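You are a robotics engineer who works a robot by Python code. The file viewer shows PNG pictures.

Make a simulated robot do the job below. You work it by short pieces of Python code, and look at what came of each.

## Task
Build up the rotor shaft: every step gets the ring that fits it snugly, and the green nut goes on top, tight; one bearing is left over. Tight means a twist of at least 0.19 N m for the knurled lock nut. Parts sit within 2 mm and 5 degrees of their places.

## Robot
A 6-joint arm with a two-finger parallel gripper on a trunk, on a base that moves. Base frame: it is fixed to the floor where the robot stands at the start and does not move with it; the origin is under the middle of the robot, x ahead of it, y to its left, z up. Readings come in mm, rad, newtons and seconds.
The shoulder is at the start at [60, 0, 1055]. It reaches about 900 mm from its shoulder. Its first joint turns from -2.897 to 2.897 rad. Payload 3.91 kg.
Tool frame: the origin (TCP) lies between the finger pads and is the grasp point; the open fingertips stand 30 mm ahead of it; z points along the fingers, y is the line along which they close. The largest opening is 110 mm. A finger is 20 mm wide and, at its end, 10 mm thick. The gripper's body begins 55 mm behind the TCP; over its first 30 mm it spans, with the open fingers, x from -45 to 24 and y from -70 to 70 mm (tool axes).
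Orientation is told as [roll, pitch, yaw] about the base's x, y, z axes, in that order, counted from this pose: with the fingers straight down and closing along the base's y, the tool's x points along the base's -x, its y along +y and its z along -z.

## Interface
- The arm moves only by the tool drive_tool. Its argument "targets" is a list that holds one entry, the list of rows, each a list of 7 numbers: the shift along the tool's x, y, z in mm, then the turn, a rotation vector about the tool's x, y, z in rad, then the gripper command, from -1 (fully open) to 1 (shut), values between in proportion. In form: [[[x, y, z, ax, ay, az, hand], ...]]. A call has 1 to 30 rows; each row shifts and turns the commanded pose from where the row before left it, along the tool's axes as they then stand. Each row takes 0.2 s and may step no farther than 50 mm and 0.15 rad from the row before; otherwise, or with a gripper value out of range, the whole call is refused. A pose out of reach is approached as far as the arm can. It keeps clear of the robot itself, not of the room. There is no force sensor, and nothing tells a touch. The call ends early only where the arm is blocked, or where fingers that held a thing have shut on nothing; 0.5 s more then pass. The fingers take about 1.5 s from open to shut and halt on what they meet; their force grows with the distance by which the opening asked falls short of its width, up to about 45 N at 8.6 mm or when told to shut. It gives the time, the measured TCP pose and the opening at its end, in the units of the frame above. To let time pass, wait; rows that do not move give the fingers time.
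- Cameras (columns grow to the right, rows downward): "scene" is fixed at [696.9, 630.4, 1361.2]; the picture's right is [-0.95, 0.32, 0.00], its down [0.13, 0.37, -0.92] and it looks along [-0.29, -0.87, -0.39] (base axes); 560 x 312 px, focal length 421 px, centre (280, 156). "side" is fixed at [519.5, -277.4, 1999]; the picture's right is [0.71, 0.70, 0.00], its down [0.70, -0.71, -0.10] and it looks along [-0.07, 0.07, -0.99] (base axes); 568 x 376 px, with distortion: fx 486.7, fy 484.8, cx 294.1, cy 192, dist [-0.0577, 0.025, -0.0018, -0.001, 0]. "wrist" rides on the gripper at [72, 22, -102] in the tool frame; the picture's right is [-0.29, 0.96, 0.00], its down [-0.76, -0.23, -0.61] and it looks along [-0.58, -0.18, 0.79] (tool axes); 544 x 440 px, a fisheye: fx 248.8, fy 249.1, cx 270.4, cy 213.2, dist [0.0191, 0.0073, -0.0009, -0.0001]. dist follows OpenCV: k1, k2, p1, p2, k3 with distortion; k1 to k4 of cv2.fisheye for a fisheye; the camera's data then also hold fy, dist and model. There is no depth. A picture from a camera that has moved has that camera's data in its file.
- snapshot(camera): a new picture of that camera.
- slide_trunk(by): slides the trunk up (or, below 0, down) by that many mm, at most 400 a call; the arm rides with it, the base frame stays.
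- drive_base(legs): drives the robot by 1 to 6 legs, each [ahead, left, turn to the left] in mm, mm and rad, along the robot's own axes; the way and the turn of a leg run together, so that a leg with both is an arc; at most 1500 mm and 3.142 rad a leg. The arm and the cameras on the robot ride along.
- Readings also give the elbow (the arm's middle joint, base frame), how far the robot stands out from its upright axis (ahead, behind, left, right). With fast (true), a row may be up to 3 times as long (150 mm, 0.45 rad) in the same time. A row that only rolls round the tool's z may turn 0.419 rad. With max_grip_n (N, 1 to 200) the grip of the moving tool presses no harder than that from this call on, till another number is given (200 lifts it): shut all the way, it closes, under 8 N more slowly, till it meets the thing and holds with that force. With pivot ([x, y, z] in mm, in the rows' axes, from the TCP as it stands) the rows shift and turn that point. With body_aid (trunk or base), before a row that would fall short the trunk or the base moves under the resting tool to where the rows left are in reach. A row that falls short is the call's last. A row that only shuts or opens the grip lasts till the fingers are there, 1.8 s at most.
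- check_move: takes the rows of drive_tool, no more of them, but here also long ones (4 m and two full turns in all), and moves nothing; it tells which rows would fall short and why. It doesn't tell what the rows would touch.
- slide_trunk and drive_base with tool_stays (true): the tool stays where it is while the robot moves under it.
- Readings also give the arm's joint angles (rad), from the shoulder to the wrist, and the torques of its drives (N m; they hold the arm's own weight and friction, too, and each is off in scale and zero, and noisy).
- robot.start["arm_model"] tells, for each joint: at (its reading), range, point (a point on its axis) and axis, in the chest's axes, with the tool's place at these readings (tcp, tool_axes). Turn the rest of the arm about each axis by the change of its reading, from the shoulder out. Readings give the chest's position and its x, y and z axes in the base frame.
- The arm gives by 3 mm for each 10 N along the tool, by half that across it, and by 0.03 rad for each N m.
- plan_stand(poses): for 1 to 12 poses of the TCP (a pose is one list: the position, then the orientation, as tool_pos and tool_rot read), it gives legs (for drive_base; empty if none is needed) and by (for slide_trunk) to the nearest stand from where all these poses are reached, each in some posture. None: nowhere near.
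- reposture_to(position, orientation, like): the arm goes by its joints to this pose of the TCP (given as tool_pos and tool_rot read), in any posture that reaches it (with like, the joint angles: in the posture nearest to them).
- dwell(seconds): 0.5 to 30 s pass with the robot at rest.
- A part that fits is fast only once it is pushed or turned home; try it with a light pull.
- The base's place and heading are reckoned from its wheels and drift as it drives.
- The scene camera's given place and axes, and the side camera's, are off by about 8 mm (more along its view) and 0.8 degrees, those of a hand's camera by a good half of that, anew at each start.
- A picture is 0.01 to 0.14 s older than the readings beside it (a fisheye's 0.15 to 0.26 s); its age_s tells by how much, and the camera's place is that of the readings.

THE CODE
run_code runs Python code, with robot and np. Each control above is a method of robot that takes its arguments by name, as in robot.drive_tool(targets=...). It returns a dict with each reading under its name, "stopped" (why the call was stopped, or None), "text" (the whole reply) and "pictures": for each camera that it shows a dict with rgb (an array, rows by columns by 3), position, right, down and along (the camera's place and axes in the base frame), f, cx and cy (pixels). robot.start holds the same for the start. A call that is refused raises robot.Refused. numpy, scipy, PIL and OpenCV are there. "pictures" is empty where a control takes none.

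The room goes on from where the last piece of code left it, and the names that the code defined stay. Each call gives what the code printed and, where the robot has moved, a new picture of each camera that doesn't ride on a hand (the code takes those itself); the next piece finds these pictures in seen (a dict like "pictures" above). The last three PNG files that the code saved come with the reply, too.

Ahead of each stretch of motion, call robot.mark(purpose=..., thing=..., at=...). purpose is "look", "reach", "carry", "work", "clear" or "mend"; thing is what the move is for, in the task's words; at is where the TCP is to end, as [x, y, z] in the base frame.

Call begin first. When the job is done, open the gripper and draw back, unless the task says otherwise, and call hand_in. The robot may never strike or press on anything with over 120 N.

Request:
begin()

```text
The code runs in /workdir/runs/start0.
t: 0.0
tool_pos: [271.2, 212.0, 1254.9]
tool_rot: [-0.001, 0.0, 0.0]
finger_gap: 110.0
joint angles: [-0.787, -0.019, 0.0, 1.381, 0.0, 1.78, 0.787]
joint torques: [-0.37, -5.56, 0.1, -6.72, 0.02, 0.03, 0.03]
elbow: [35.4, -25.1, 1421.4]
trunk travel left (down, up): [-495.0, 95.0]
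robot x, y, heading: [-1.1, -0.7, -0.002]
stands out: [325.0, 296.0, 296.0, 296.0]
chest position: [0.5, 1.5, 1055.5]
chest axes: [[1.0, 0.0, 0.0], [0.0, 1.0, -0.0007], [0.0, 0.0007, 1.0]]
at 0 s; pictures: scene, side
```

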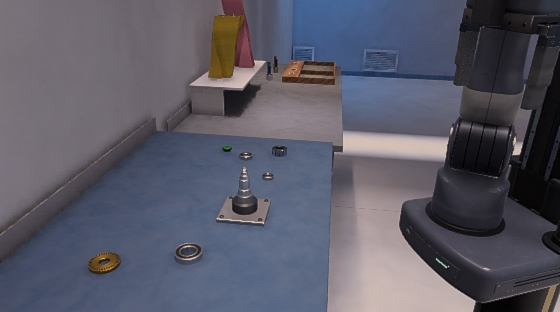

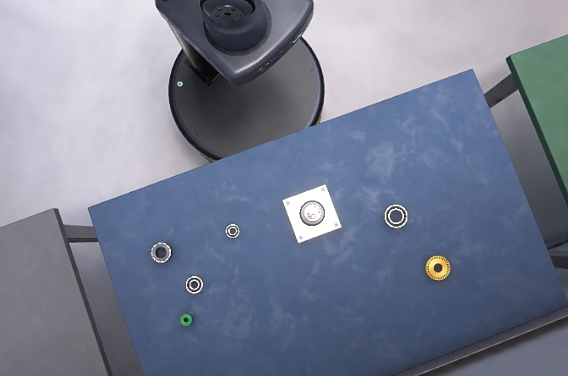

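```python
import numpy as np, cv2
from PIL import Image
s=robot.start
print({k:v for k,v in s.items() if k not in('pictures','text')})
for k,p in s['pictures'].items():
    print(k,{a:b for a,b in p.items() if a!='rgb'})
def up(img,box,sc,name):
    x0,y0,x1,y1=box
    im=Image.fromarray(img[y0:y1,x0:x1]).resize(((x1-x0)*sc,(y1-y0)*sc),Image.BICUBIC); im.save(name)
up(s['pictures']['scene']['rgb'],(70,130,310,290),5,'a.png')
up(s['pictures']['side']['rgb'],(135,170,465,340),4,'b.png')
w=robot.snapshot(camera='wrist')
print(w.keys())
p=w['pictures']['wrist']; print({a:b for a,b in p.items() if a!='rgb'})
up(p['rgb'],(0,0,544,440),2,'c.png')
```

```text
{'stopped': None, 't': 0.0, 'tool_pos': [271.2, 212.0, 1254.9], 'tool_rot': [-0.001, 0.0, 0.0], 'finger_gap': 110.0, 'joint angles': [-0.787, -0.019, 0.0, 1.381, 0.0, 1.78, 0.787], 'joint torques': [-0.37, -5.56, 0.1, -6.72, 0.02, 0.03, 0.03], 'elbow': [35.4, -25.1, 1421.4], 'trunk travel left (down, up)': [-495.0, 95.0], 'robot x, y, heading': [-1.1, -0.7, -0.002], 'stands out': [325.0, 296.0, 296.0, 296.0], 'chest position': [0.5, 1.5, 1055.5], 'chest axes': [[1.0, 0.0, 0.0], [0.0, 1.0, -0.0007], [0.0, 0.0007, 1.0]], 'arm_model': {'at': [-0.78662, -0.01902, 0.0, 1.38056, -0.00017, 1.78006, 0.78627], 'range': [[-2.86234, 2.86234], [-1.46608, 2.05949], [0.0, 0.0], [0.03491, 2.6529], [-2.86234, 2.86234], [-2.00713, 2.00713], [-3.00197, 3.00197]], 'point': [[60.0, -0.6, -165.5], [60.0, -0.8, 0.2], [58.5, -2.3, 109.3], [33.9, -27.1, 363.5], [112.6, 51.7, 356.6], [270.5, 209.9, 404.1], [270.5, 210.0, 334.1]], 'axis': [[0.0, 0.0007, -1.0], [-0.7079, 0.7063, 0.0005], [0.0, 0.0, 0.0], [-0.7079, 0.7063, 0.0005], [0.6909, 0.6923, 0.2082], [-0.7079, 0.7063, 0.0004], [0.0001, 0.0007, -1.0]], 'slides': [False, False, False, False, False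, False, False], 'tcp': [270.5, 210.1, 199.1], 'tool_axes': [[-1.0, -0.0003, -0.0001], [-0.0003, 1.0, 0.0007], [0.0001, 0.0007, -1.0]]}}
scene {'position': array([ 696.9,  630.4, 1361.2]), 'right': array([-0.9474,  0.3201,  0.    ]), 'down': array([ 0.126 ,  0.373 , -0.9193]), 'along': array([-0.2943, -0.8709, -0.3937]), 'f': 421.4, 'cx': 280.0, 'cy': 156.0, 'age_s': 0.075}
wrist {'position': array([ 199.2,  233.3, 1356.1]), 'right': array([ 0.2906,  0.9568, -0.0015]), 'down': array([ 0.7602, -0.23  ,  0.6076]), 'along': array([ 0.581 , -0.1777, -0.7942]), 'f': 248.8, 'cx': 270.4, 'cy': 213.2, 'fy': 249.1, 'dist': array([ 0.0191,  0.0073, -0.0009, -0.0001]), 'model': 'fisheye', 'age_s': 0.209}
side {'position': array([ 519.5, -277.4, 1999. ]), 'right': array([0.7123, 0.7019, 0.    ]), 'down': array([ 0.6982, -0.7086, -0.102 ]), 'along': array([-0.0716,  0.0726, -0.9948]), 'f': 486.7, 'cx': 294.1, 'cy': 192.0, 'fy': 484.8, 'dist': array([-0.0577,  0.025 , -0.0018, -0.001 ,  0.    ]), 'model': 'radial', 'age_s': 0.081}
dict_keys(['stopped', 'text', 'taken', 'pictures'])
{'position': array([ 199.2,  233.3, 1356.1]), 'right': array([ 0.2906,  0.9568, -0.0015]), 'down': array([ 0.7602, -0.23  ,  0.6076]), 'along': array([ 0.581 , -0.1777, -0.7942]), 'f': 248.8, 'cx': 270.4, 'cy': 213.2, 'fy': 249.1, 'dist': array([ 0.0191,  0.0073, -0.0009, -0.0001]), 'model': 'fisheye', 'age_s': 0.209}
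at 0 s; pictures: a.png, b.png, c.png
```

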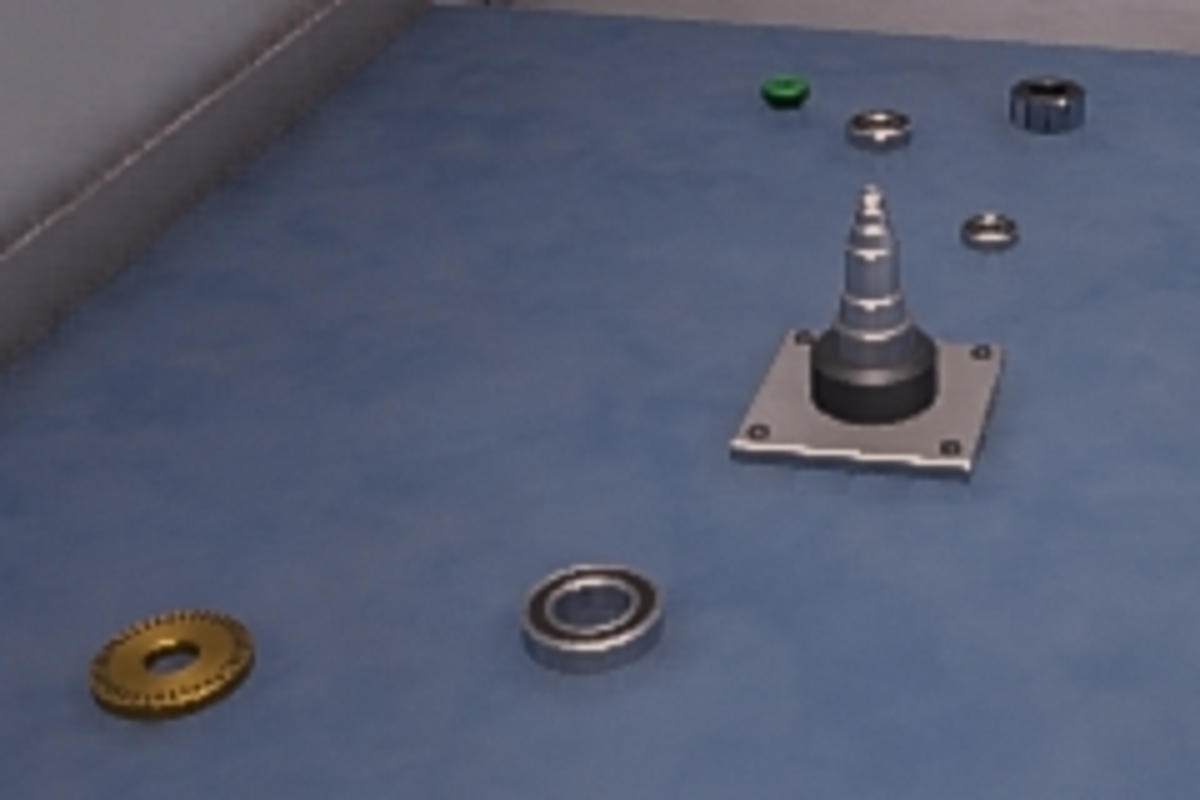

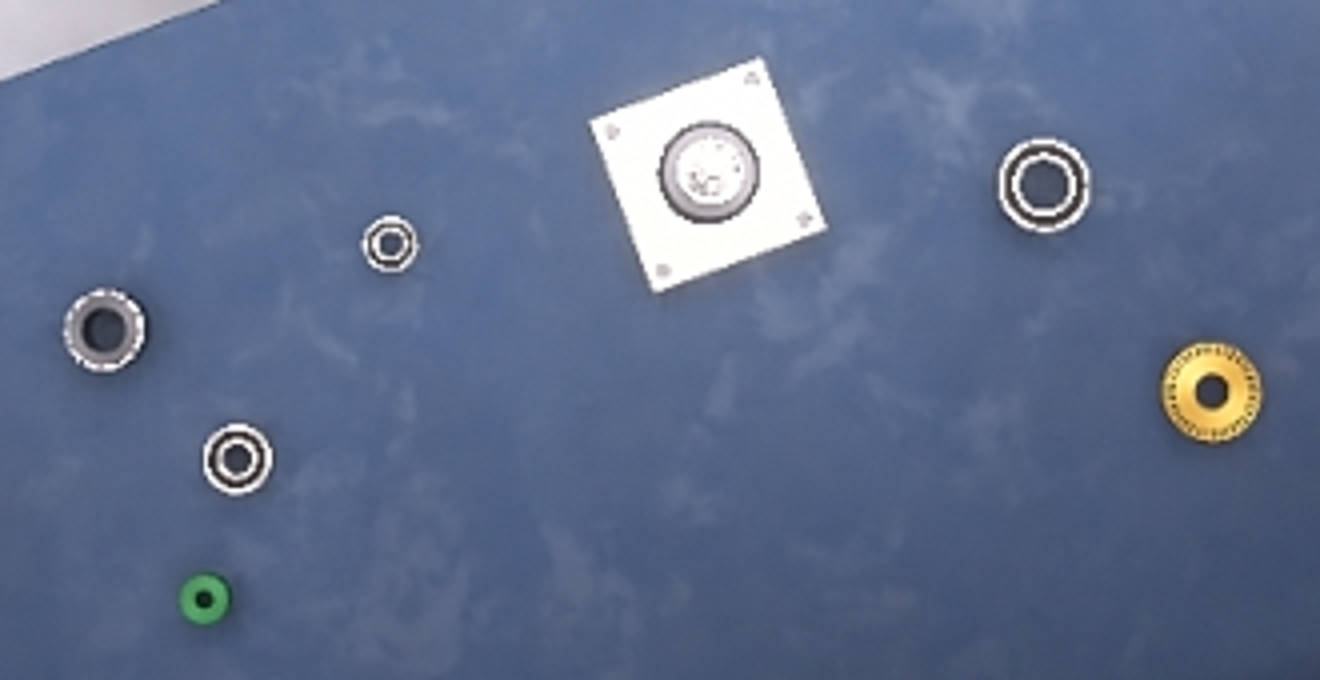

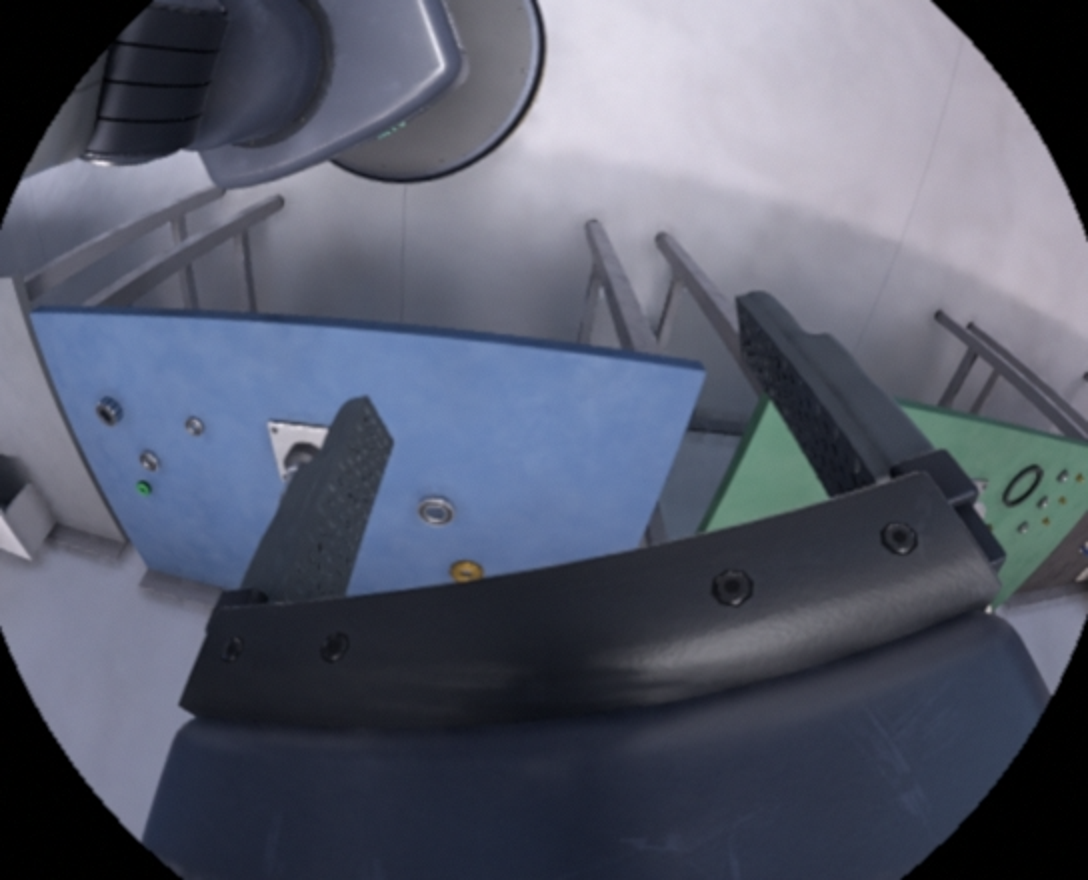

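```python
from scipy.spatial.transform import Rotation as Rot
from scipy.optimize import least_squares
def camR(p): return np.array([p['right'],p['down'],p['along']],float)
def Kof(p): return np.array([[p['f'],0,p['cx']],[0,p.get('fy',p['f']),p['cy']],[0,0,1.]])
def proj(p,X):
    X=np.atleast_2d(X).astype(float); c=(X-p['position'])@camR(p).T
    m=p.get('model'); fy=p.get('fy',p['f'])
    if m=='fisheye':
        r=np.hypot(c[:,0],c[:,1]); th=np.arctan2(r,c[:,2]); k=p['dist']
        td=th*(1+k[0]*th**2+k[1]*th**4+k[2]*th**6+k[3]*th**8)
        x=c[:,0]/np.maximum(r,1e-9)*td; y=c[:,1]/np.maximum(r,1e-9)*td
    else:
        x=c[:,0]/c[:,2]; y=c[:,1]/c[:,2]
        if m=='radial':
            k1,k2,p1,p2,k3=p['dist']; r2=x*x+y*y; f=1+k1*r2+k2*r2**2+k3*r2**3
            x,y=x*f+2*p1*x*y+p2*(r2+2*x*x), y*f+p1*(r2+2*y*y)+2*p2*x*y
    return np.c_[p['f']*x+p['cx'],fy*y+p['cy']]
def ray(p,uv):
    uv=np.atleast_2d(uv).astype(float); m=p.get('model')
    x=(uv[:,0]-p['cx'])/p['f']; y=(uv[:,1]-p['cy'])/p.get('fy',p['f'])
    if m=='fisheye':
        td=np.hypot(x,y); th=td.copy(); k=p['dist']
        for i in range(20): th=td/(1+k[0]*th**2+k[1]*th**4+k[2]*th**6+k[3]*th**8)
        s_=np.sin(th)/np.maximum(td,1e-9); d=np.c_[x*s_,y*s_,np.cos(th)]
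    elif m=='radial':
        u=cv2.undistortPoints(uv[:,None,:],Kof(p),np.array(p['dist']))[:,0]; d=np.c_[u,np.ones(len(u))]
    else: d=np.c_[x,y,np.ones(len(x))]
    d=d@camR(p); return d/np.linalg.norm(d,axis=1)[:,None]
def onz(p,uv,z):
    d=ray(p,uv); t=(z-p['position'][2])/d[:,2]; return p['position']+d*t[:,None]
def tri(obs):
    A=np.zeros((3,3));b=np.zeros(3)
    for p,uv in obs:
        d=ray(p,uv)[0]; M=np.eye(3)-np.outer(d,d); A+=M;b+=M@p['position']
    X=np.linalg.solve(A,b)
    return X,[np.round(proj(p,X)[0]-uv,1) for p,uv in obs]
def snap(cam,n=8):
    ims=[]
    for i in range(n):
        p=robot.snapshot(camera=cam)['pictures'][cam]; ims.append(p['rgb'].astype(float))
    p=dict(p); p['avg']=np.mean(ims,0); p['rgb']=np.clip(p['avg']+.5,0,255).astype(np.uint8); p['sd']=np.std(ims,0).mean()
    return p
S0=snap('scene');D0=snap('side');W0=snap('wrist')
print(S0['sd'],D0['sd'],W0['sd'])
def sc(x,y): return np.array([70+x/5,130+y/5])
def sd(x,y): return np.array([135+x/4,170+y/4])
def wr(x,y): return np.array([x/2,y/2])
pts={'nut':(sc(785,84),sd(205,599),wr(143,488)),'b_mid':(sc(879,122),sd(237,459),wr(149,461)),'sleeve':(sc(1047,90),sd(104,330),wr(106,411)),
'b_small':(sc(989,224),sd(390,244),wr(193,426)),'b_big':(sc(593,603),sd(1044,186),wr(436,511)),'gold':(sc(172,657),sd(1212,391),wr(467,572)),
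'c1':(sc(731,443),sd(828,229),None),'c2':(sc(970,464),sd(762,57),None),'c3':(sc(1004,347),sd(590,122),wr(268,422)),'c4':(sc(791,330),sd(655,294),None),'tip':(sc(871,188),sd(710,183),None)}
for k,(a,b,c) in pts.items():
    o=[(S0,a),(D0,b)]
    print(k,np.round(tri(o)[0],1),tri(o)[1], (np.round(tri(o+[(W0,c)])[0],1),tri(o+[(W0,c)])[1]) if c is not None else '')
up(S0['rgb'],(205,135,305,235),10,'a.png')
up(D0['rgb'],(140,210,260,335),9,'b.png')
up(D0['rgb'],(275,175,460,290),7,'c.png')
```

```text
0.6901561963509967 0.6977595649019372 4.231314822390032
nut [ 466.5 -577.3  870.6] [array([-1.,  0.]), array([-0.8, -1.2])] (array([ 470.3, -573.1,  877. ]), [array([-2. , -1.2]), array([ 1. , -0.9]), array([-0.6, -1.8])])
b_mid [ 423.1 -509.5  866.2] [array([-0.8,  0.1]), array([-0.6, -0.9])] (array([ 427.2, -505.8,  872.8]), [array([-1.9, -1.3]), array([ 1.2, -0.6]), array([-0.6, -2. ])])
sleeve [ 316.1 -510.7  872.5] [array([-0.8,  0.1]), array([-0.6, -1. ])] (array([ 319.2, -508.6,  877.7]), [array([-1.6, -1.1]), array([ 0.4, -0.6]), array([-0. , -1.6])])
b_small [ 398.6 -360.3  862.5] [array([-0.5,  0.1]), array([-0.3, -0.5])] (array([ 401.9, -358.3,  868.2]), [array([-1.5, -1.4]), array([ 1. , -0.1]), array([-0.2, -2. ])])
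b_big [647.5 -69.7 870.8] [array([-0.,  0.]), array([-0., -0.])] (array([649.4, -66.2, 874.1]), [array([-0.9, -0.2]), array([ 1.9, -0.6]), array([-1.6, -1.1])])
gold [800.3 -87.4 869.7] [array([0.4, 0. ]), array([0.2, 0.2])] (array([801.5, -83.1, 872.5]), [array([-0.7,  0.2]), array([ 2.2, -0.7]), array([-1.7, -0.7])])
c1 [ 574.5 -175.4  866.8] [array([-0.4,  0. ]), array([-0.2, -0.3])] 
c2 [ 477.2 -129.6  863.6] [array([-0.1,  0. ]), array([-0.1, -0.1])] 
c3 [ 431.5 -227.6  862.1] [array([-0.4,  0. ]), array([-0.2, -0.3])] (array([ 435.2, -225.5,  867.7]), [array([-1.6, -1.4]), array([ 1.5, -0.1]), array([-0.6, -2.2])])
c4 [ 528.  -272.5  865.1] [array([-0.9,  0.1]), array([-0.6, -0.8])] 
tip [ 503.4 -209.6  965.2] [array([-2.4,  0.2]), array([-1.4, -2.1])]
at 0 s; pictures: a.png, b.png, c.png
```

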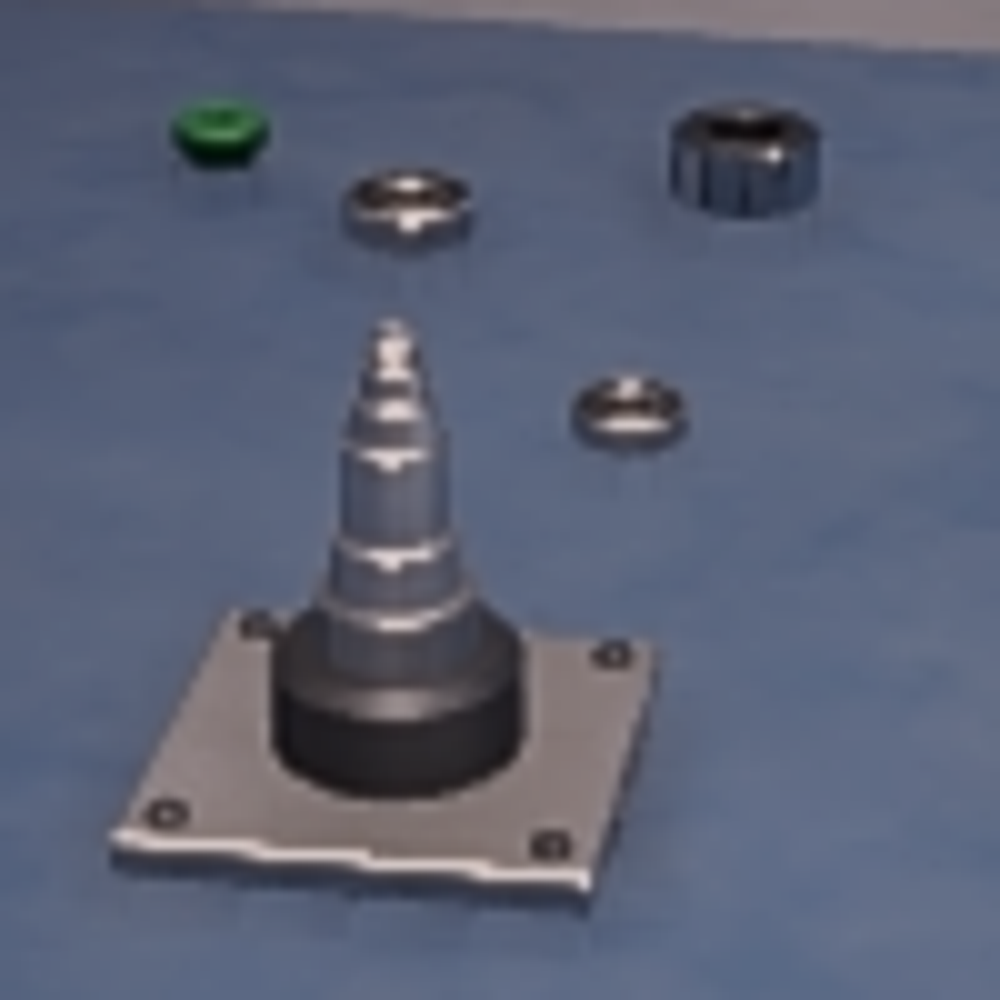

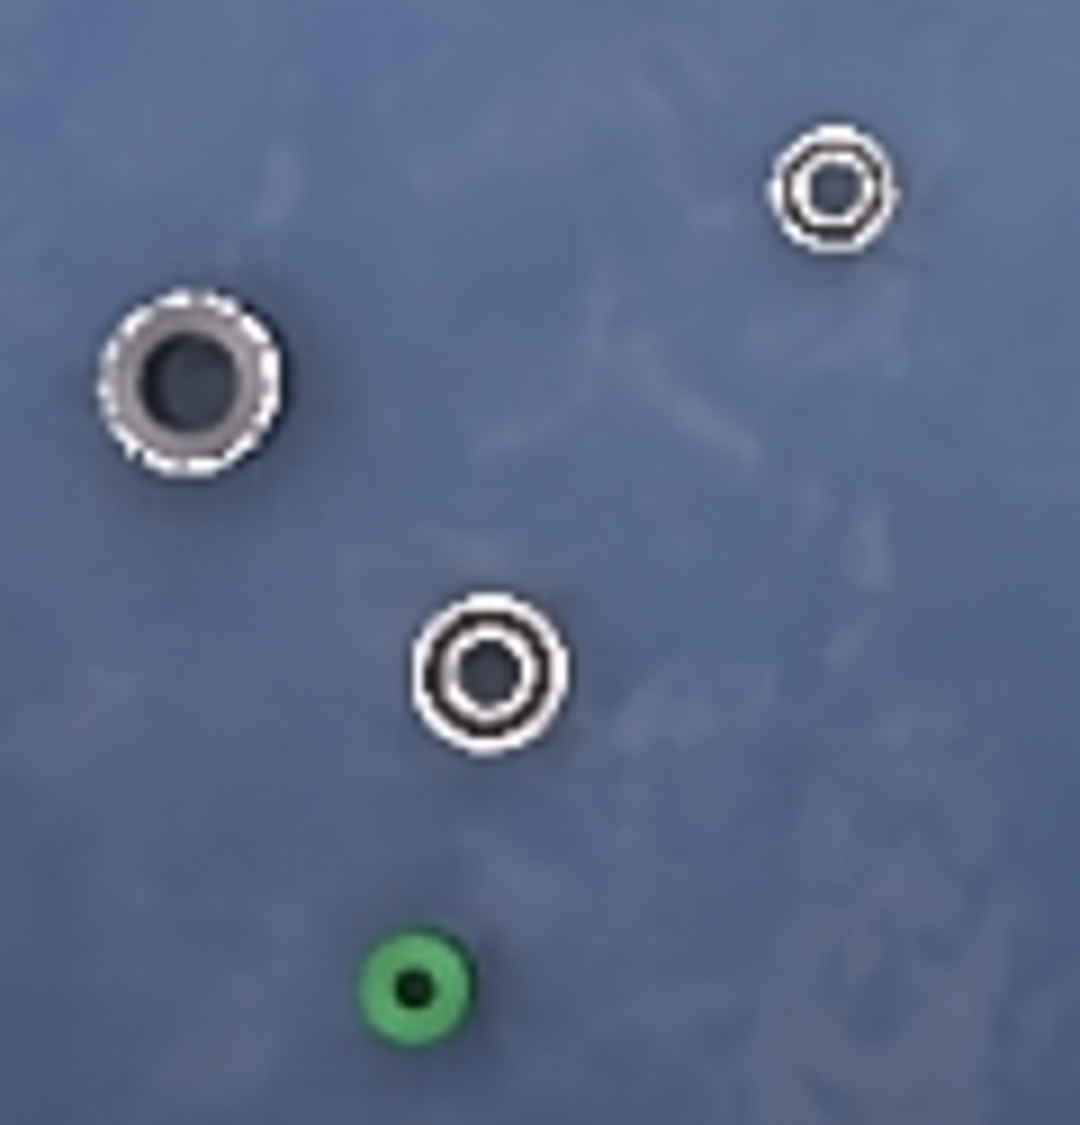

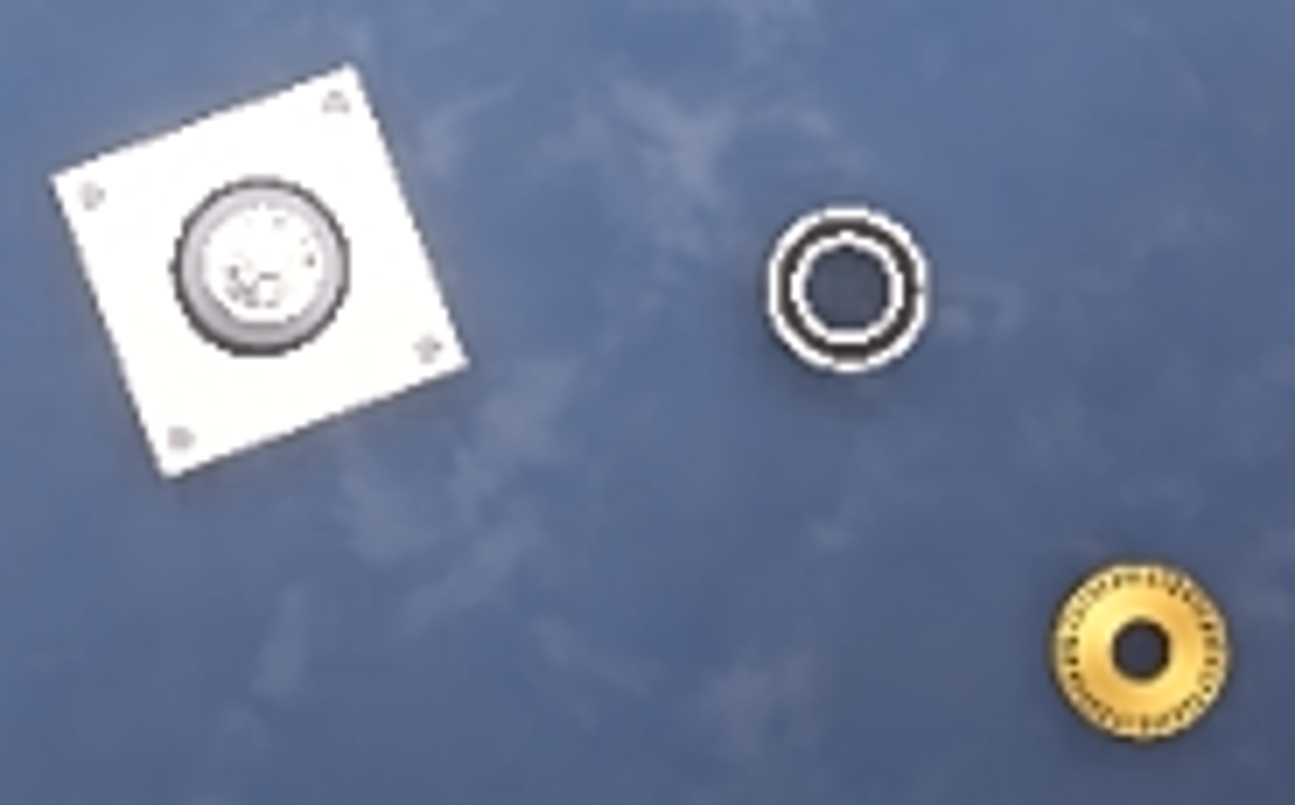

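```python
e=onz(D0,[[88,207.5],[472.5,69]],857); print(e)
d=e[1]-e[0]; d/=np.linalg.norm(d); n=np.array([d[1],-d[0],0]); print(d,n,n@e[0],np.degrees(np.arctan2(n[1],n[0])))
P={'nut':[468,-576],'b_mid':[425,-508],'sleeve':[317,-510],'b_small':[400,-359],'b_big':[648,-68],'gold':[801,-86],'shaft':[504,-201]}
for k,v in P.items(): print(k, n[:2]@v, d[:2]@v)
poses=[[v[0],v[1],z,0,0,-0.44] for k,v in P.items() for z in (888,1010) if k!='b_mid']
r=robot.plan_stand(poses=poses); print(r['text'])
print(tri([(S0,np.array([401,205.])),(D0,np.array([241,84.]))]))
print(tri([(S0,np.array([478,283.])),(D0,np.array([311,18.]))]))
up(S0['rgb'],(280,0,560,312),4,'a.png')
up(D0['rgb'],(120,0,380,200),4,'b.png')
up(W0['rgb'],(100,120,520,340),3,'c.png')
```

```text
[[ 115.51896754 -563.77865743  857.        ]
 [ 535.58752961  328.77920875  857.        ]]
[0.42583134 0.90480256 0.        ] [ 0.90480256 -0.42583134  0.        ] 344.5964773865561 -25.20329573052752
nut 668.7264484130976 -321.87720825309253
b_mid 600.8634073857273 -278.6613817248696
sleeve 503.9963936276427 -326.4607713192049
b_small 514.7944740742189 -154.49158379228408
b_big 615.2685895671709 214.41213280041842
gold 761.3683452605676 263.2778814013535
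shaft 541.6125889076304 32.75367974402531
legs: [[225.0, -150.0, 0.0]]
by: -200.0
(array([158.77455156, -95.48942617, 866.94079929]), [array([-2.3,  0.5]), array([-0.8, -2.2])])
(array([152.9225098 , 153.76386173, 835.83227792]), [array([-2.5,  0.5]), array([-0.4, -1.8])])
at 0 s; pictures: scene, side, a.png, b.png, c.png
```

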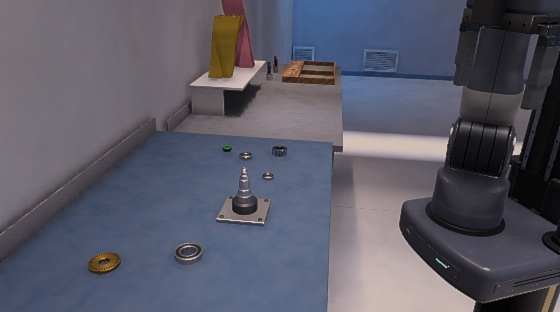

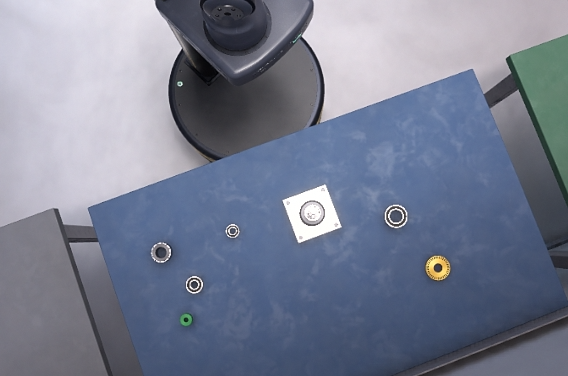

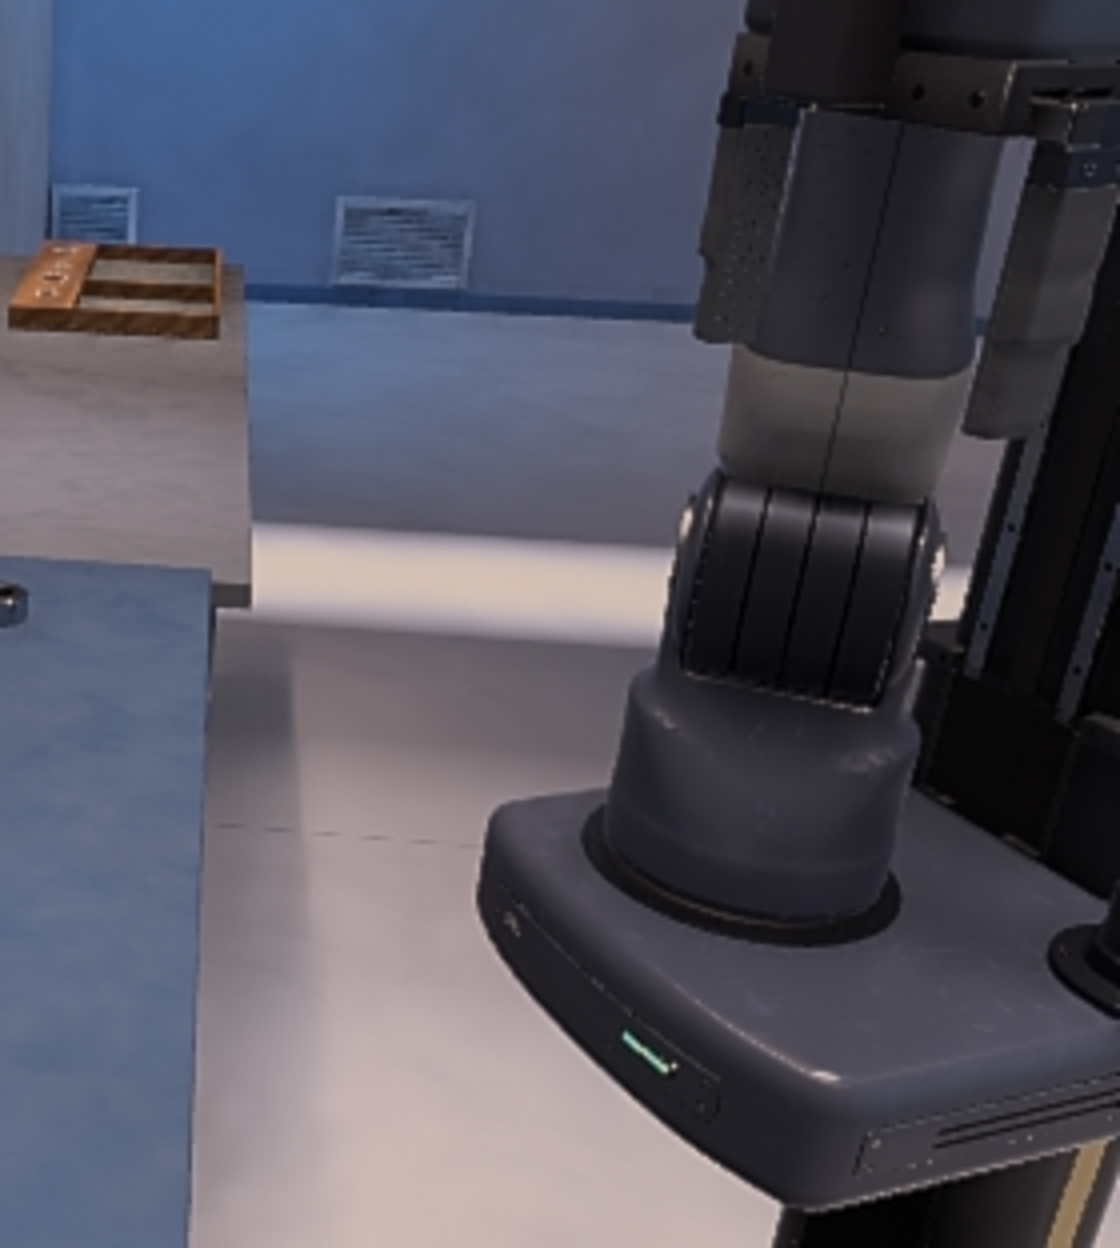

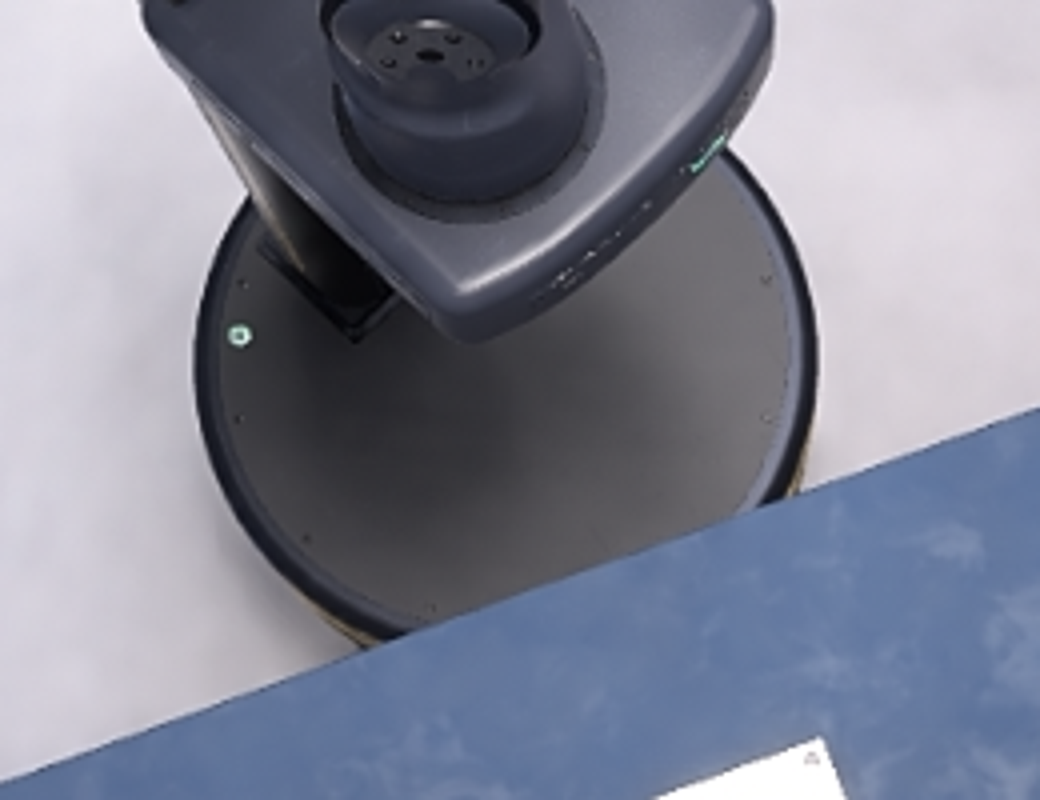

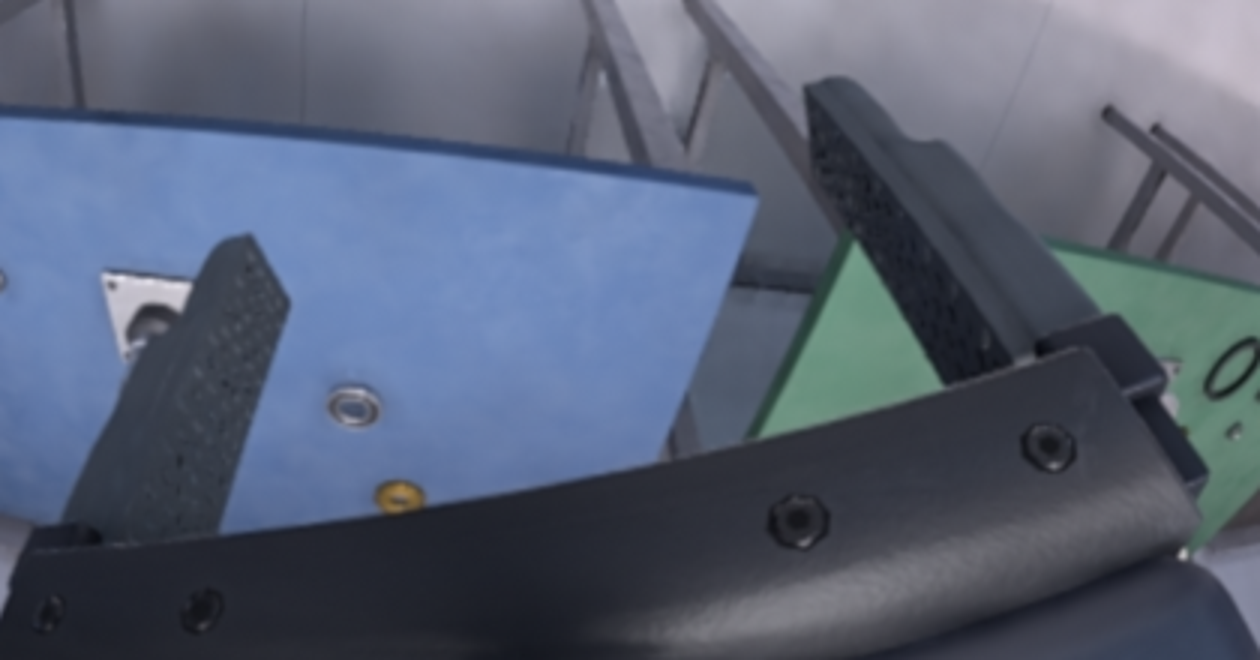

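```python
R0=np.diag([-1.,1,-1])
def Rof(rpy): return Rot.from_euler('xyz',rpy).as_matrix()@R0
def rpyof(R): return Rot.from_matrix(R@R0).as_euler('xyz')
def row(p0,Ra,p1,Rb,g):
    return list(map(float,list(Ra.T@(np.array(p1)-p0))+list(Rot.from_matrix(Ra.T@Rb).as_rotvec())+[g]))
p0=np.array(s['tool_pos']);Ra=Rof(s['tool_rot'])
for dist in (300,370,560,600,630,660,690):
  for z in (888,1010):
    r=robot.check_move(targets=[[row(p0,Ra,[60+dist,0,z],Rof([0,0,0]),-1)]]); print(dist,z,r['text'][:400].replace('\n',' | '))
```

```text
300 888 every row is in reach
300 1010 every row is in reach
370 888 every row is in reach
370 1010 every row is in reach
560 888 every row is in reach
560 1010 every row is in reach
600 888 every row is in reach
600 1010 every row is in reach
630 888 every row is in reach
630 1010 every row is in reach
660 888 every row is in reach
660 1010 every row is in reach
690 888 every row is in reach
690 1010 would fall short: row 1 (row 1: joint 3 at its end (1 is at the shoulder); short by 11.0 mm and 0.0 rad; the last pose is in reach with the trunk moved by 50.0 mm; with body_aid the robot looks for a place from which the rows are in reach)
at 0 s; pictures: scene, side
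```

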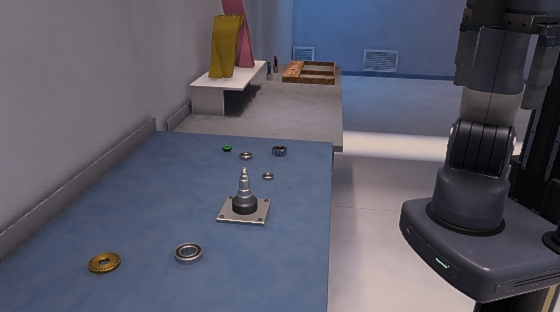

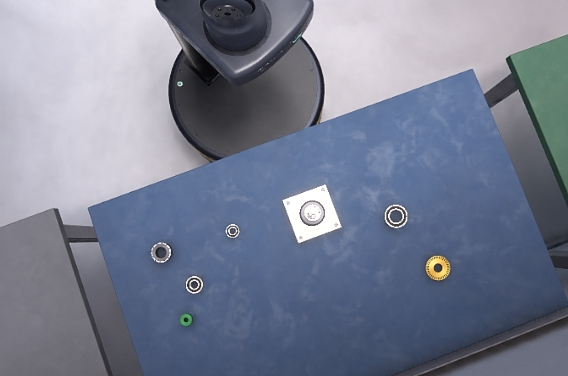

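```python
robot.mark(purpose="reach",thing="large bearing",at=[648,-68,890])
r=robot.drive_base(legs=[[104,7,-0.44]]); print(r['text'])
last=r
views=[]
def view(name,n=16):
    p=snap('wrist',n); p['name']=name; p['tp']=np.array(last['tool_pos']); p['tr']=np.array(last['tool_rot']); p['gap']=last['finger_gap']; p['q']=np.array(last['joint angles'])
    views.append(p); return p
V1=view('afterdrive')
up(V1['rgb'],(0,0,544,440),2,'a.png')
for p,tp,tr in((W0,s['tool_pos'],s['tool_rot']),(V1,V1['tp'],V1['tr'])):
    R=Rof(tr); print(R.T@(p['position']-tp), camR(p)@R)
```

```text
t: 1.7
tool_pos: [438.0, 62.2, 1252.9]
tool_rot: [-0.002, 0.0, -0.435]
finger_gap: 110.0
joint angles: [-0.785, -0.019, 0.0, 1.381, 0.0, 1.78, 0.785]
joint torques: [-0.91, -6.0, 0.05, -6.71, -0.09, -0.06, 0.06]
elbow: [121.6, -52.0, 1418.8]
trunk travel left (down, up): [-495.0, 95.0]
robot x, y, heading: [101.2, -15.2, -0.438]
stands out: [325.0, 296.0, 296.0, 296.0]
chest position: [102.8, -14.6, 1055.2]
chest axes: [[0.9061, -0.423, 0.0003], [0.423, 0.9061, -0.0007], [0.0, 0.0007, 1.0]]
[  72.           21.19878937 -101.2212494 ] [[-2.90600000e-01  9.56801022e-01  5.43199409e-04]
 [-7.60200000e-01 -2.30607485e-01 -6.07369696e-01]
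 [-5.81000000e-01 -1.76905711e-01  7.94377303e-01]]
[  71.55385023   21.12698313 -103.14246022] [[-2.91644255e-01  9.56590104e-01 -4.13179759e-04]
 [-7.60227388e-01 -2.31933272e-01 -6.06837347e-01]
 [-5.80489496e-01 -1.76689429e-01  7.94854968e-01]]
at 2 s; pictures: scene, side, a.png
```

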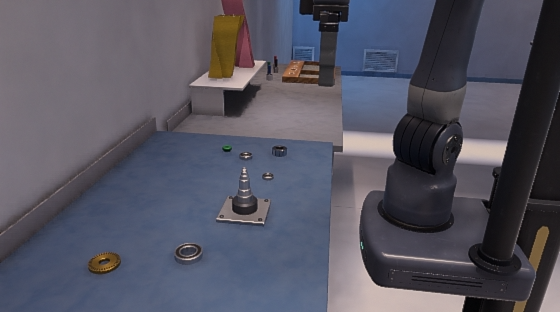

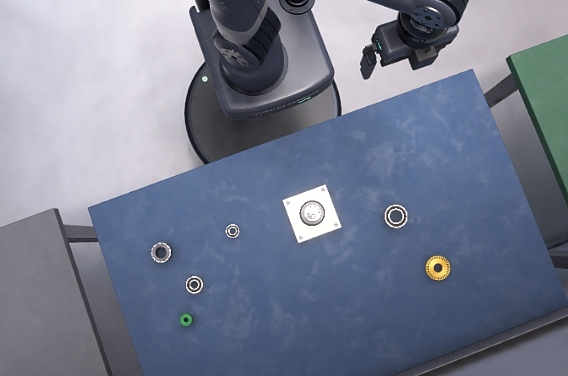

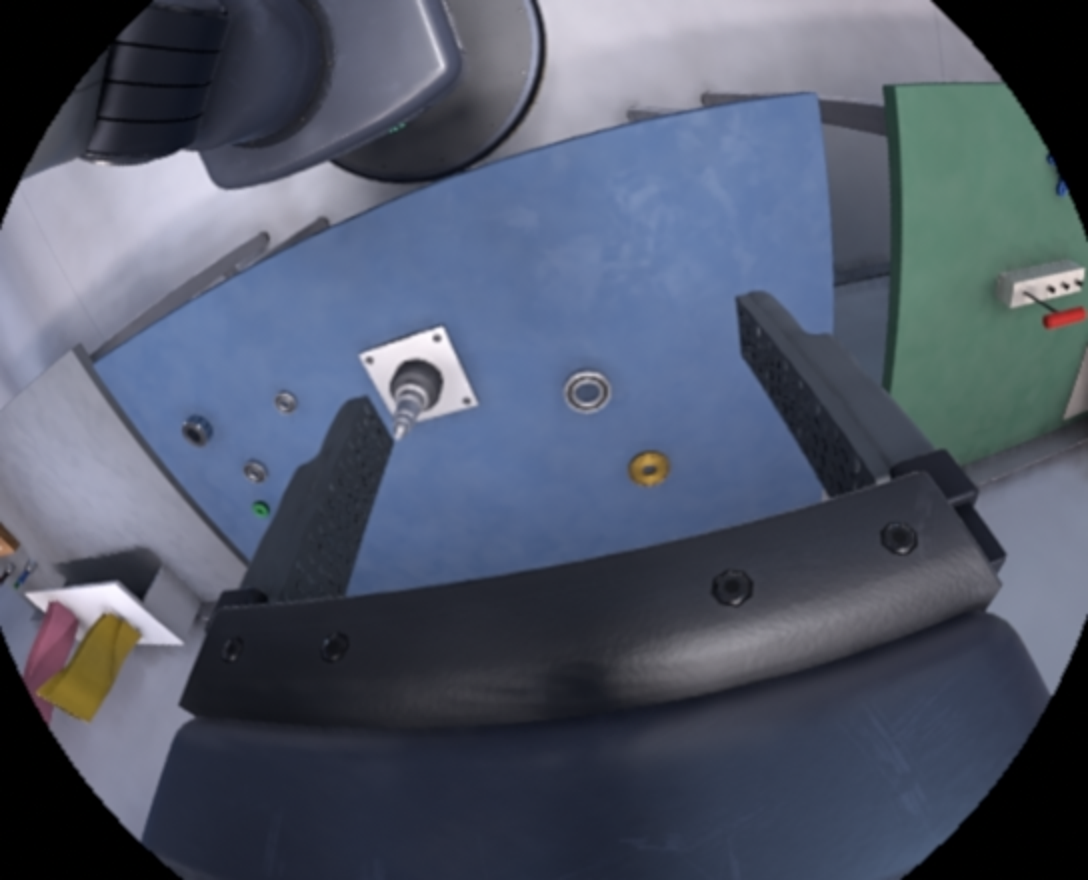

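```python
print(W0['position'],V1['position'])
am=s['arm_model']
def fk(q,chest,axes):
    R=np.eye(3);t=np.zeros(3)
    for i in range(7):
        a=np.array(am['axis'][i]); 
        if np.linalg.norm(a)<.5: continue
        Ri=Rot.from_rotvec(a/np.linalg.norm(a)*(q[i]-am['at'][i])).as_matrix(); pt=np.array(am['point'][i])
        t=t+R@(pt-Ri@pt); R=R@Ri
    C=np.array(axes).T
    return np.array(chest)+C@(R@am['tcp']+t), C@R@np.array(am['tool_axes']).T
CT=np.array([72,22,-102.])
U,_,Vt=np.linalg.svd(np.array([[-0.2911,0.9567,0],[-0.7602,-0.2313,-0.6071],[-0.5808,-0.1768,0.7946]])); CR=U@Vt
def tool_from_cam(p):
    U,_,Vt=np.linalg.svd(camR(p).T@CR); R=U@Vt
    return p['position']-R@CT,R
for p in(W0,V1):
    a,b=tool_from_cam(p); print(a.round(2),rpyof(b).round(4))
a,b=fk(last['joint angles'],last['chest position'],last['chest axes']); print(a.round(2),rpyof(b).round(4))
cp,cR=tool_from_cam(V1); cg=-1.
def gcmd(w): return float(np.clip(1-2*w/110,-1,1))
log=[]
def send(poses,**kw):
    global cp,cR,cg,last
    rows=[];p,R=cp,cR
    for (p1,R1,g) in poses:
        rows.append(row(p,R,p1,R1,g)); p,R=np.array(p1,float),R1
    r=robot.drive_tool(targets=[rows],**kw)
    cp,cR,cg=p,R,poses[-1][2]; last=r
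    w=robot.snapshot(camera='wrist')['pictures']['wrist']; a,b=tool_from_cam(w)
    f,fR=fk(r['joint angles'],r['chest position'],r['chest axes'])
    log.append(dict(cp=cp.copy(),cR=cR.copy(),r={k:v for k,v in r.items() if k!='pictures'},cam=a,camR=b))
    print('t',r['t'],'stopped',r['stopped'],'gap',r['finger_gap'],'\n cmd',cp.round(2),rpyof(cR).round(4),'\n read',r['tool_pos'],r['tool_rot'],'\n cam',a.round(2),rpyof(b).round(4),'\n fk',f.round(2),rpyof(fR).round(4),'\n q',r['joint angles'],'tau',r['joint torques'],'chest',r['chest position'])
    return r
def path(way,yaw=None,g=None,v=40,n=None,R1=None,rad=25):
    # smooth path through way points with rounded corners and eased ends
    pts=[cp]+[np.array(w,float) for w in way]; Pd=[pts[0]]
    for i in range(1,len(pts)-1):
        a,b,c=pts[i-1:i+2]; la,lc=np.linalg.norm(b-a),np.linalg.norm(c-b)
        A=b+(a-b)*min(rad,la*.5)/la; C=b+(c-b)*min(rad,lc*.5)/lc
        Pd+=[(1-t)**2*A+2*t*(1-t)*b+t*t*C for t in np.linspace(0,1,12)]
    Pd=np.array(Pd+[pts[-1]]); L=np.r_[0,np.cumsum(np.linalg.norm(np.diff(Pd,axis=0),axis=1)+1e-9)]
    if R1 is None: R1=cR if yaw is None else Rof([0,0,yaw])
    rv=Rot.from_matrix(cR.T@R1).as_rotvec()
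    if n is None: n=max(int(np.ceil(L[-1]/v+1.6)),int(np.ceil(np.linalg.norm(rv)/0.14+1.6)))
    w=np.minimum(1,np.minimum(np.arange(n)+1,n-np.arange(n))*0.4); u=np.cumsum(w)/w.sum()
    g=cg if g is None else g
    return [(np.array([np.interp(t*L[-1],L,Pd[:,k]) for k in range(3)]),cR@Rot.from_rotvec(rv*t).as_matrix(),g) for t in u]
YAW=-0.44
send(path([[570,-50,1030]],yaw=YAW))
V2=view('way1')
up(V2['rgb'],(0,0,544,440),2,'a.png')
```

```text
[ 199.2  233.3 1356.1] [ 382.1  111.7 1356. ]
[ 271.23  211.18 1254.15] [-0.0016 -0.0002  0.0005]
[ 438.01   61.25 1254.02] [-1.500e-03  2.000e-04 -4.355e-01]
[ 436.87   61.05 1254.08] [-1.000e-04  0.000e+00 -4.368e-01]
t 4.1 stopped None gap 110.0 
 cmd [ 570.  -50. 1030.] [ 0.    0.   -0.44] 
 read [571.2, -50.1, 1031.6] [-0.002, 0.0, -0.435] 
 cam [ 571.83  -50.9  1032.5 ] [-3.100e-03 -4.000e-04 -4.349e-01] 
 fk [ 571.48  -49.96 1031.58] [-1.00e-04  9.00e-04 -4.36e-01] 
 q [-0.415, 0.412, 0.0, 1.578, 0.0, 1.152, 0.415] tau [-0.3, -12.92, 0.05, -6.08, -0.03, 0.03, -0.01] chest [104.6, -15.3, 1055.3]
at 4 s; pictures: scene, side, a.png
```

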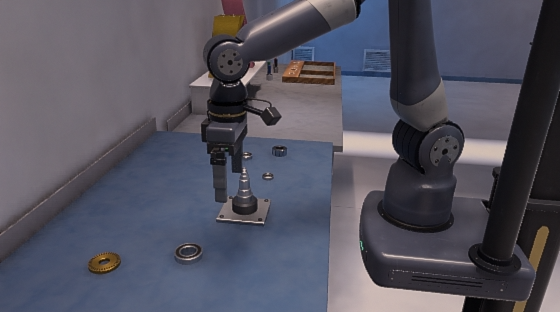

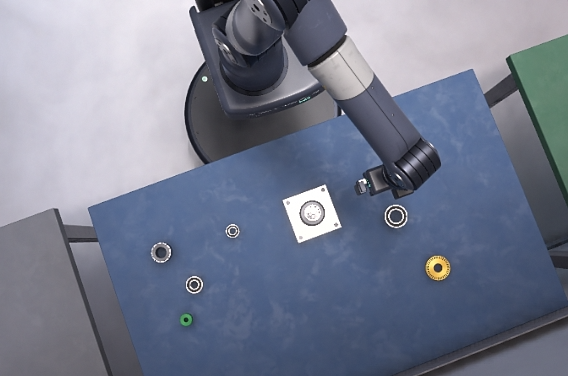

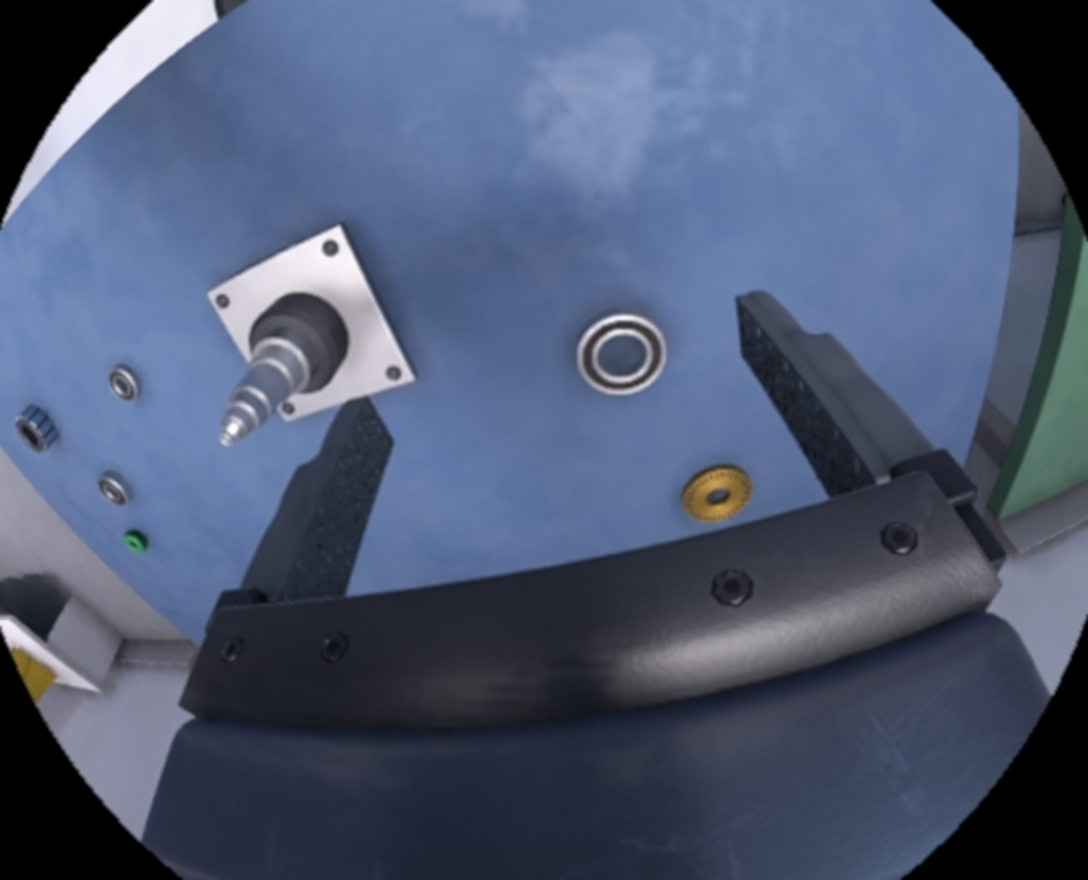

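```python
def virt(p,X,size,px,upv=(0,0,1),W=None):
    # pinhole close-up aimed at X, size mm across
    X=np.array(X,float); a=X-p['position']; D=np.linalg.norm(a); a/=D
    r_=np.cross(a,upv); r_/=np.linalg.norm(r_); d_=np.cross(a,r_)
    W=W or px
    q=dict(position=p['position'],right=r_,down=d_,along=a,f=D*px/size,cx=W/2,cy=px/2)
    u,v=np.meshgrid(np.arange(W),np.arange(px)); uv=proj(p,p['position']+ray(q,np.c_[u.ravel(),v.ravel()])*100).astype(np.float32)
    src=p.get('avg',p['rgb']).astype(np.float32)
    q['avg']=cv2.remap(src,uv[:,0].reshape(px,W),uv[:,1].reshape(px,W),cv2.INTER_CUBIC); q['rgb']=np.clip(q['avg'],0,255).astype(np.uint8)
    return q
def save(q,name): Image.fromarray(q['rgb'] if isinstance(q,dict) else q).save(name)
V2.update({k:v for k,v in snap('wrist',48).items() if k in('avg','rgb')})
save(virt(V2,[504,-201,905],170,1020),'a.png')
up(V2['rgb'],(95,105,215,230),8,'b.png')
up(V2['rgb'],(280,135,420,270),8,'c.png')
```

```text
at 4 s; pictures: a.png, b.png, c.png
```

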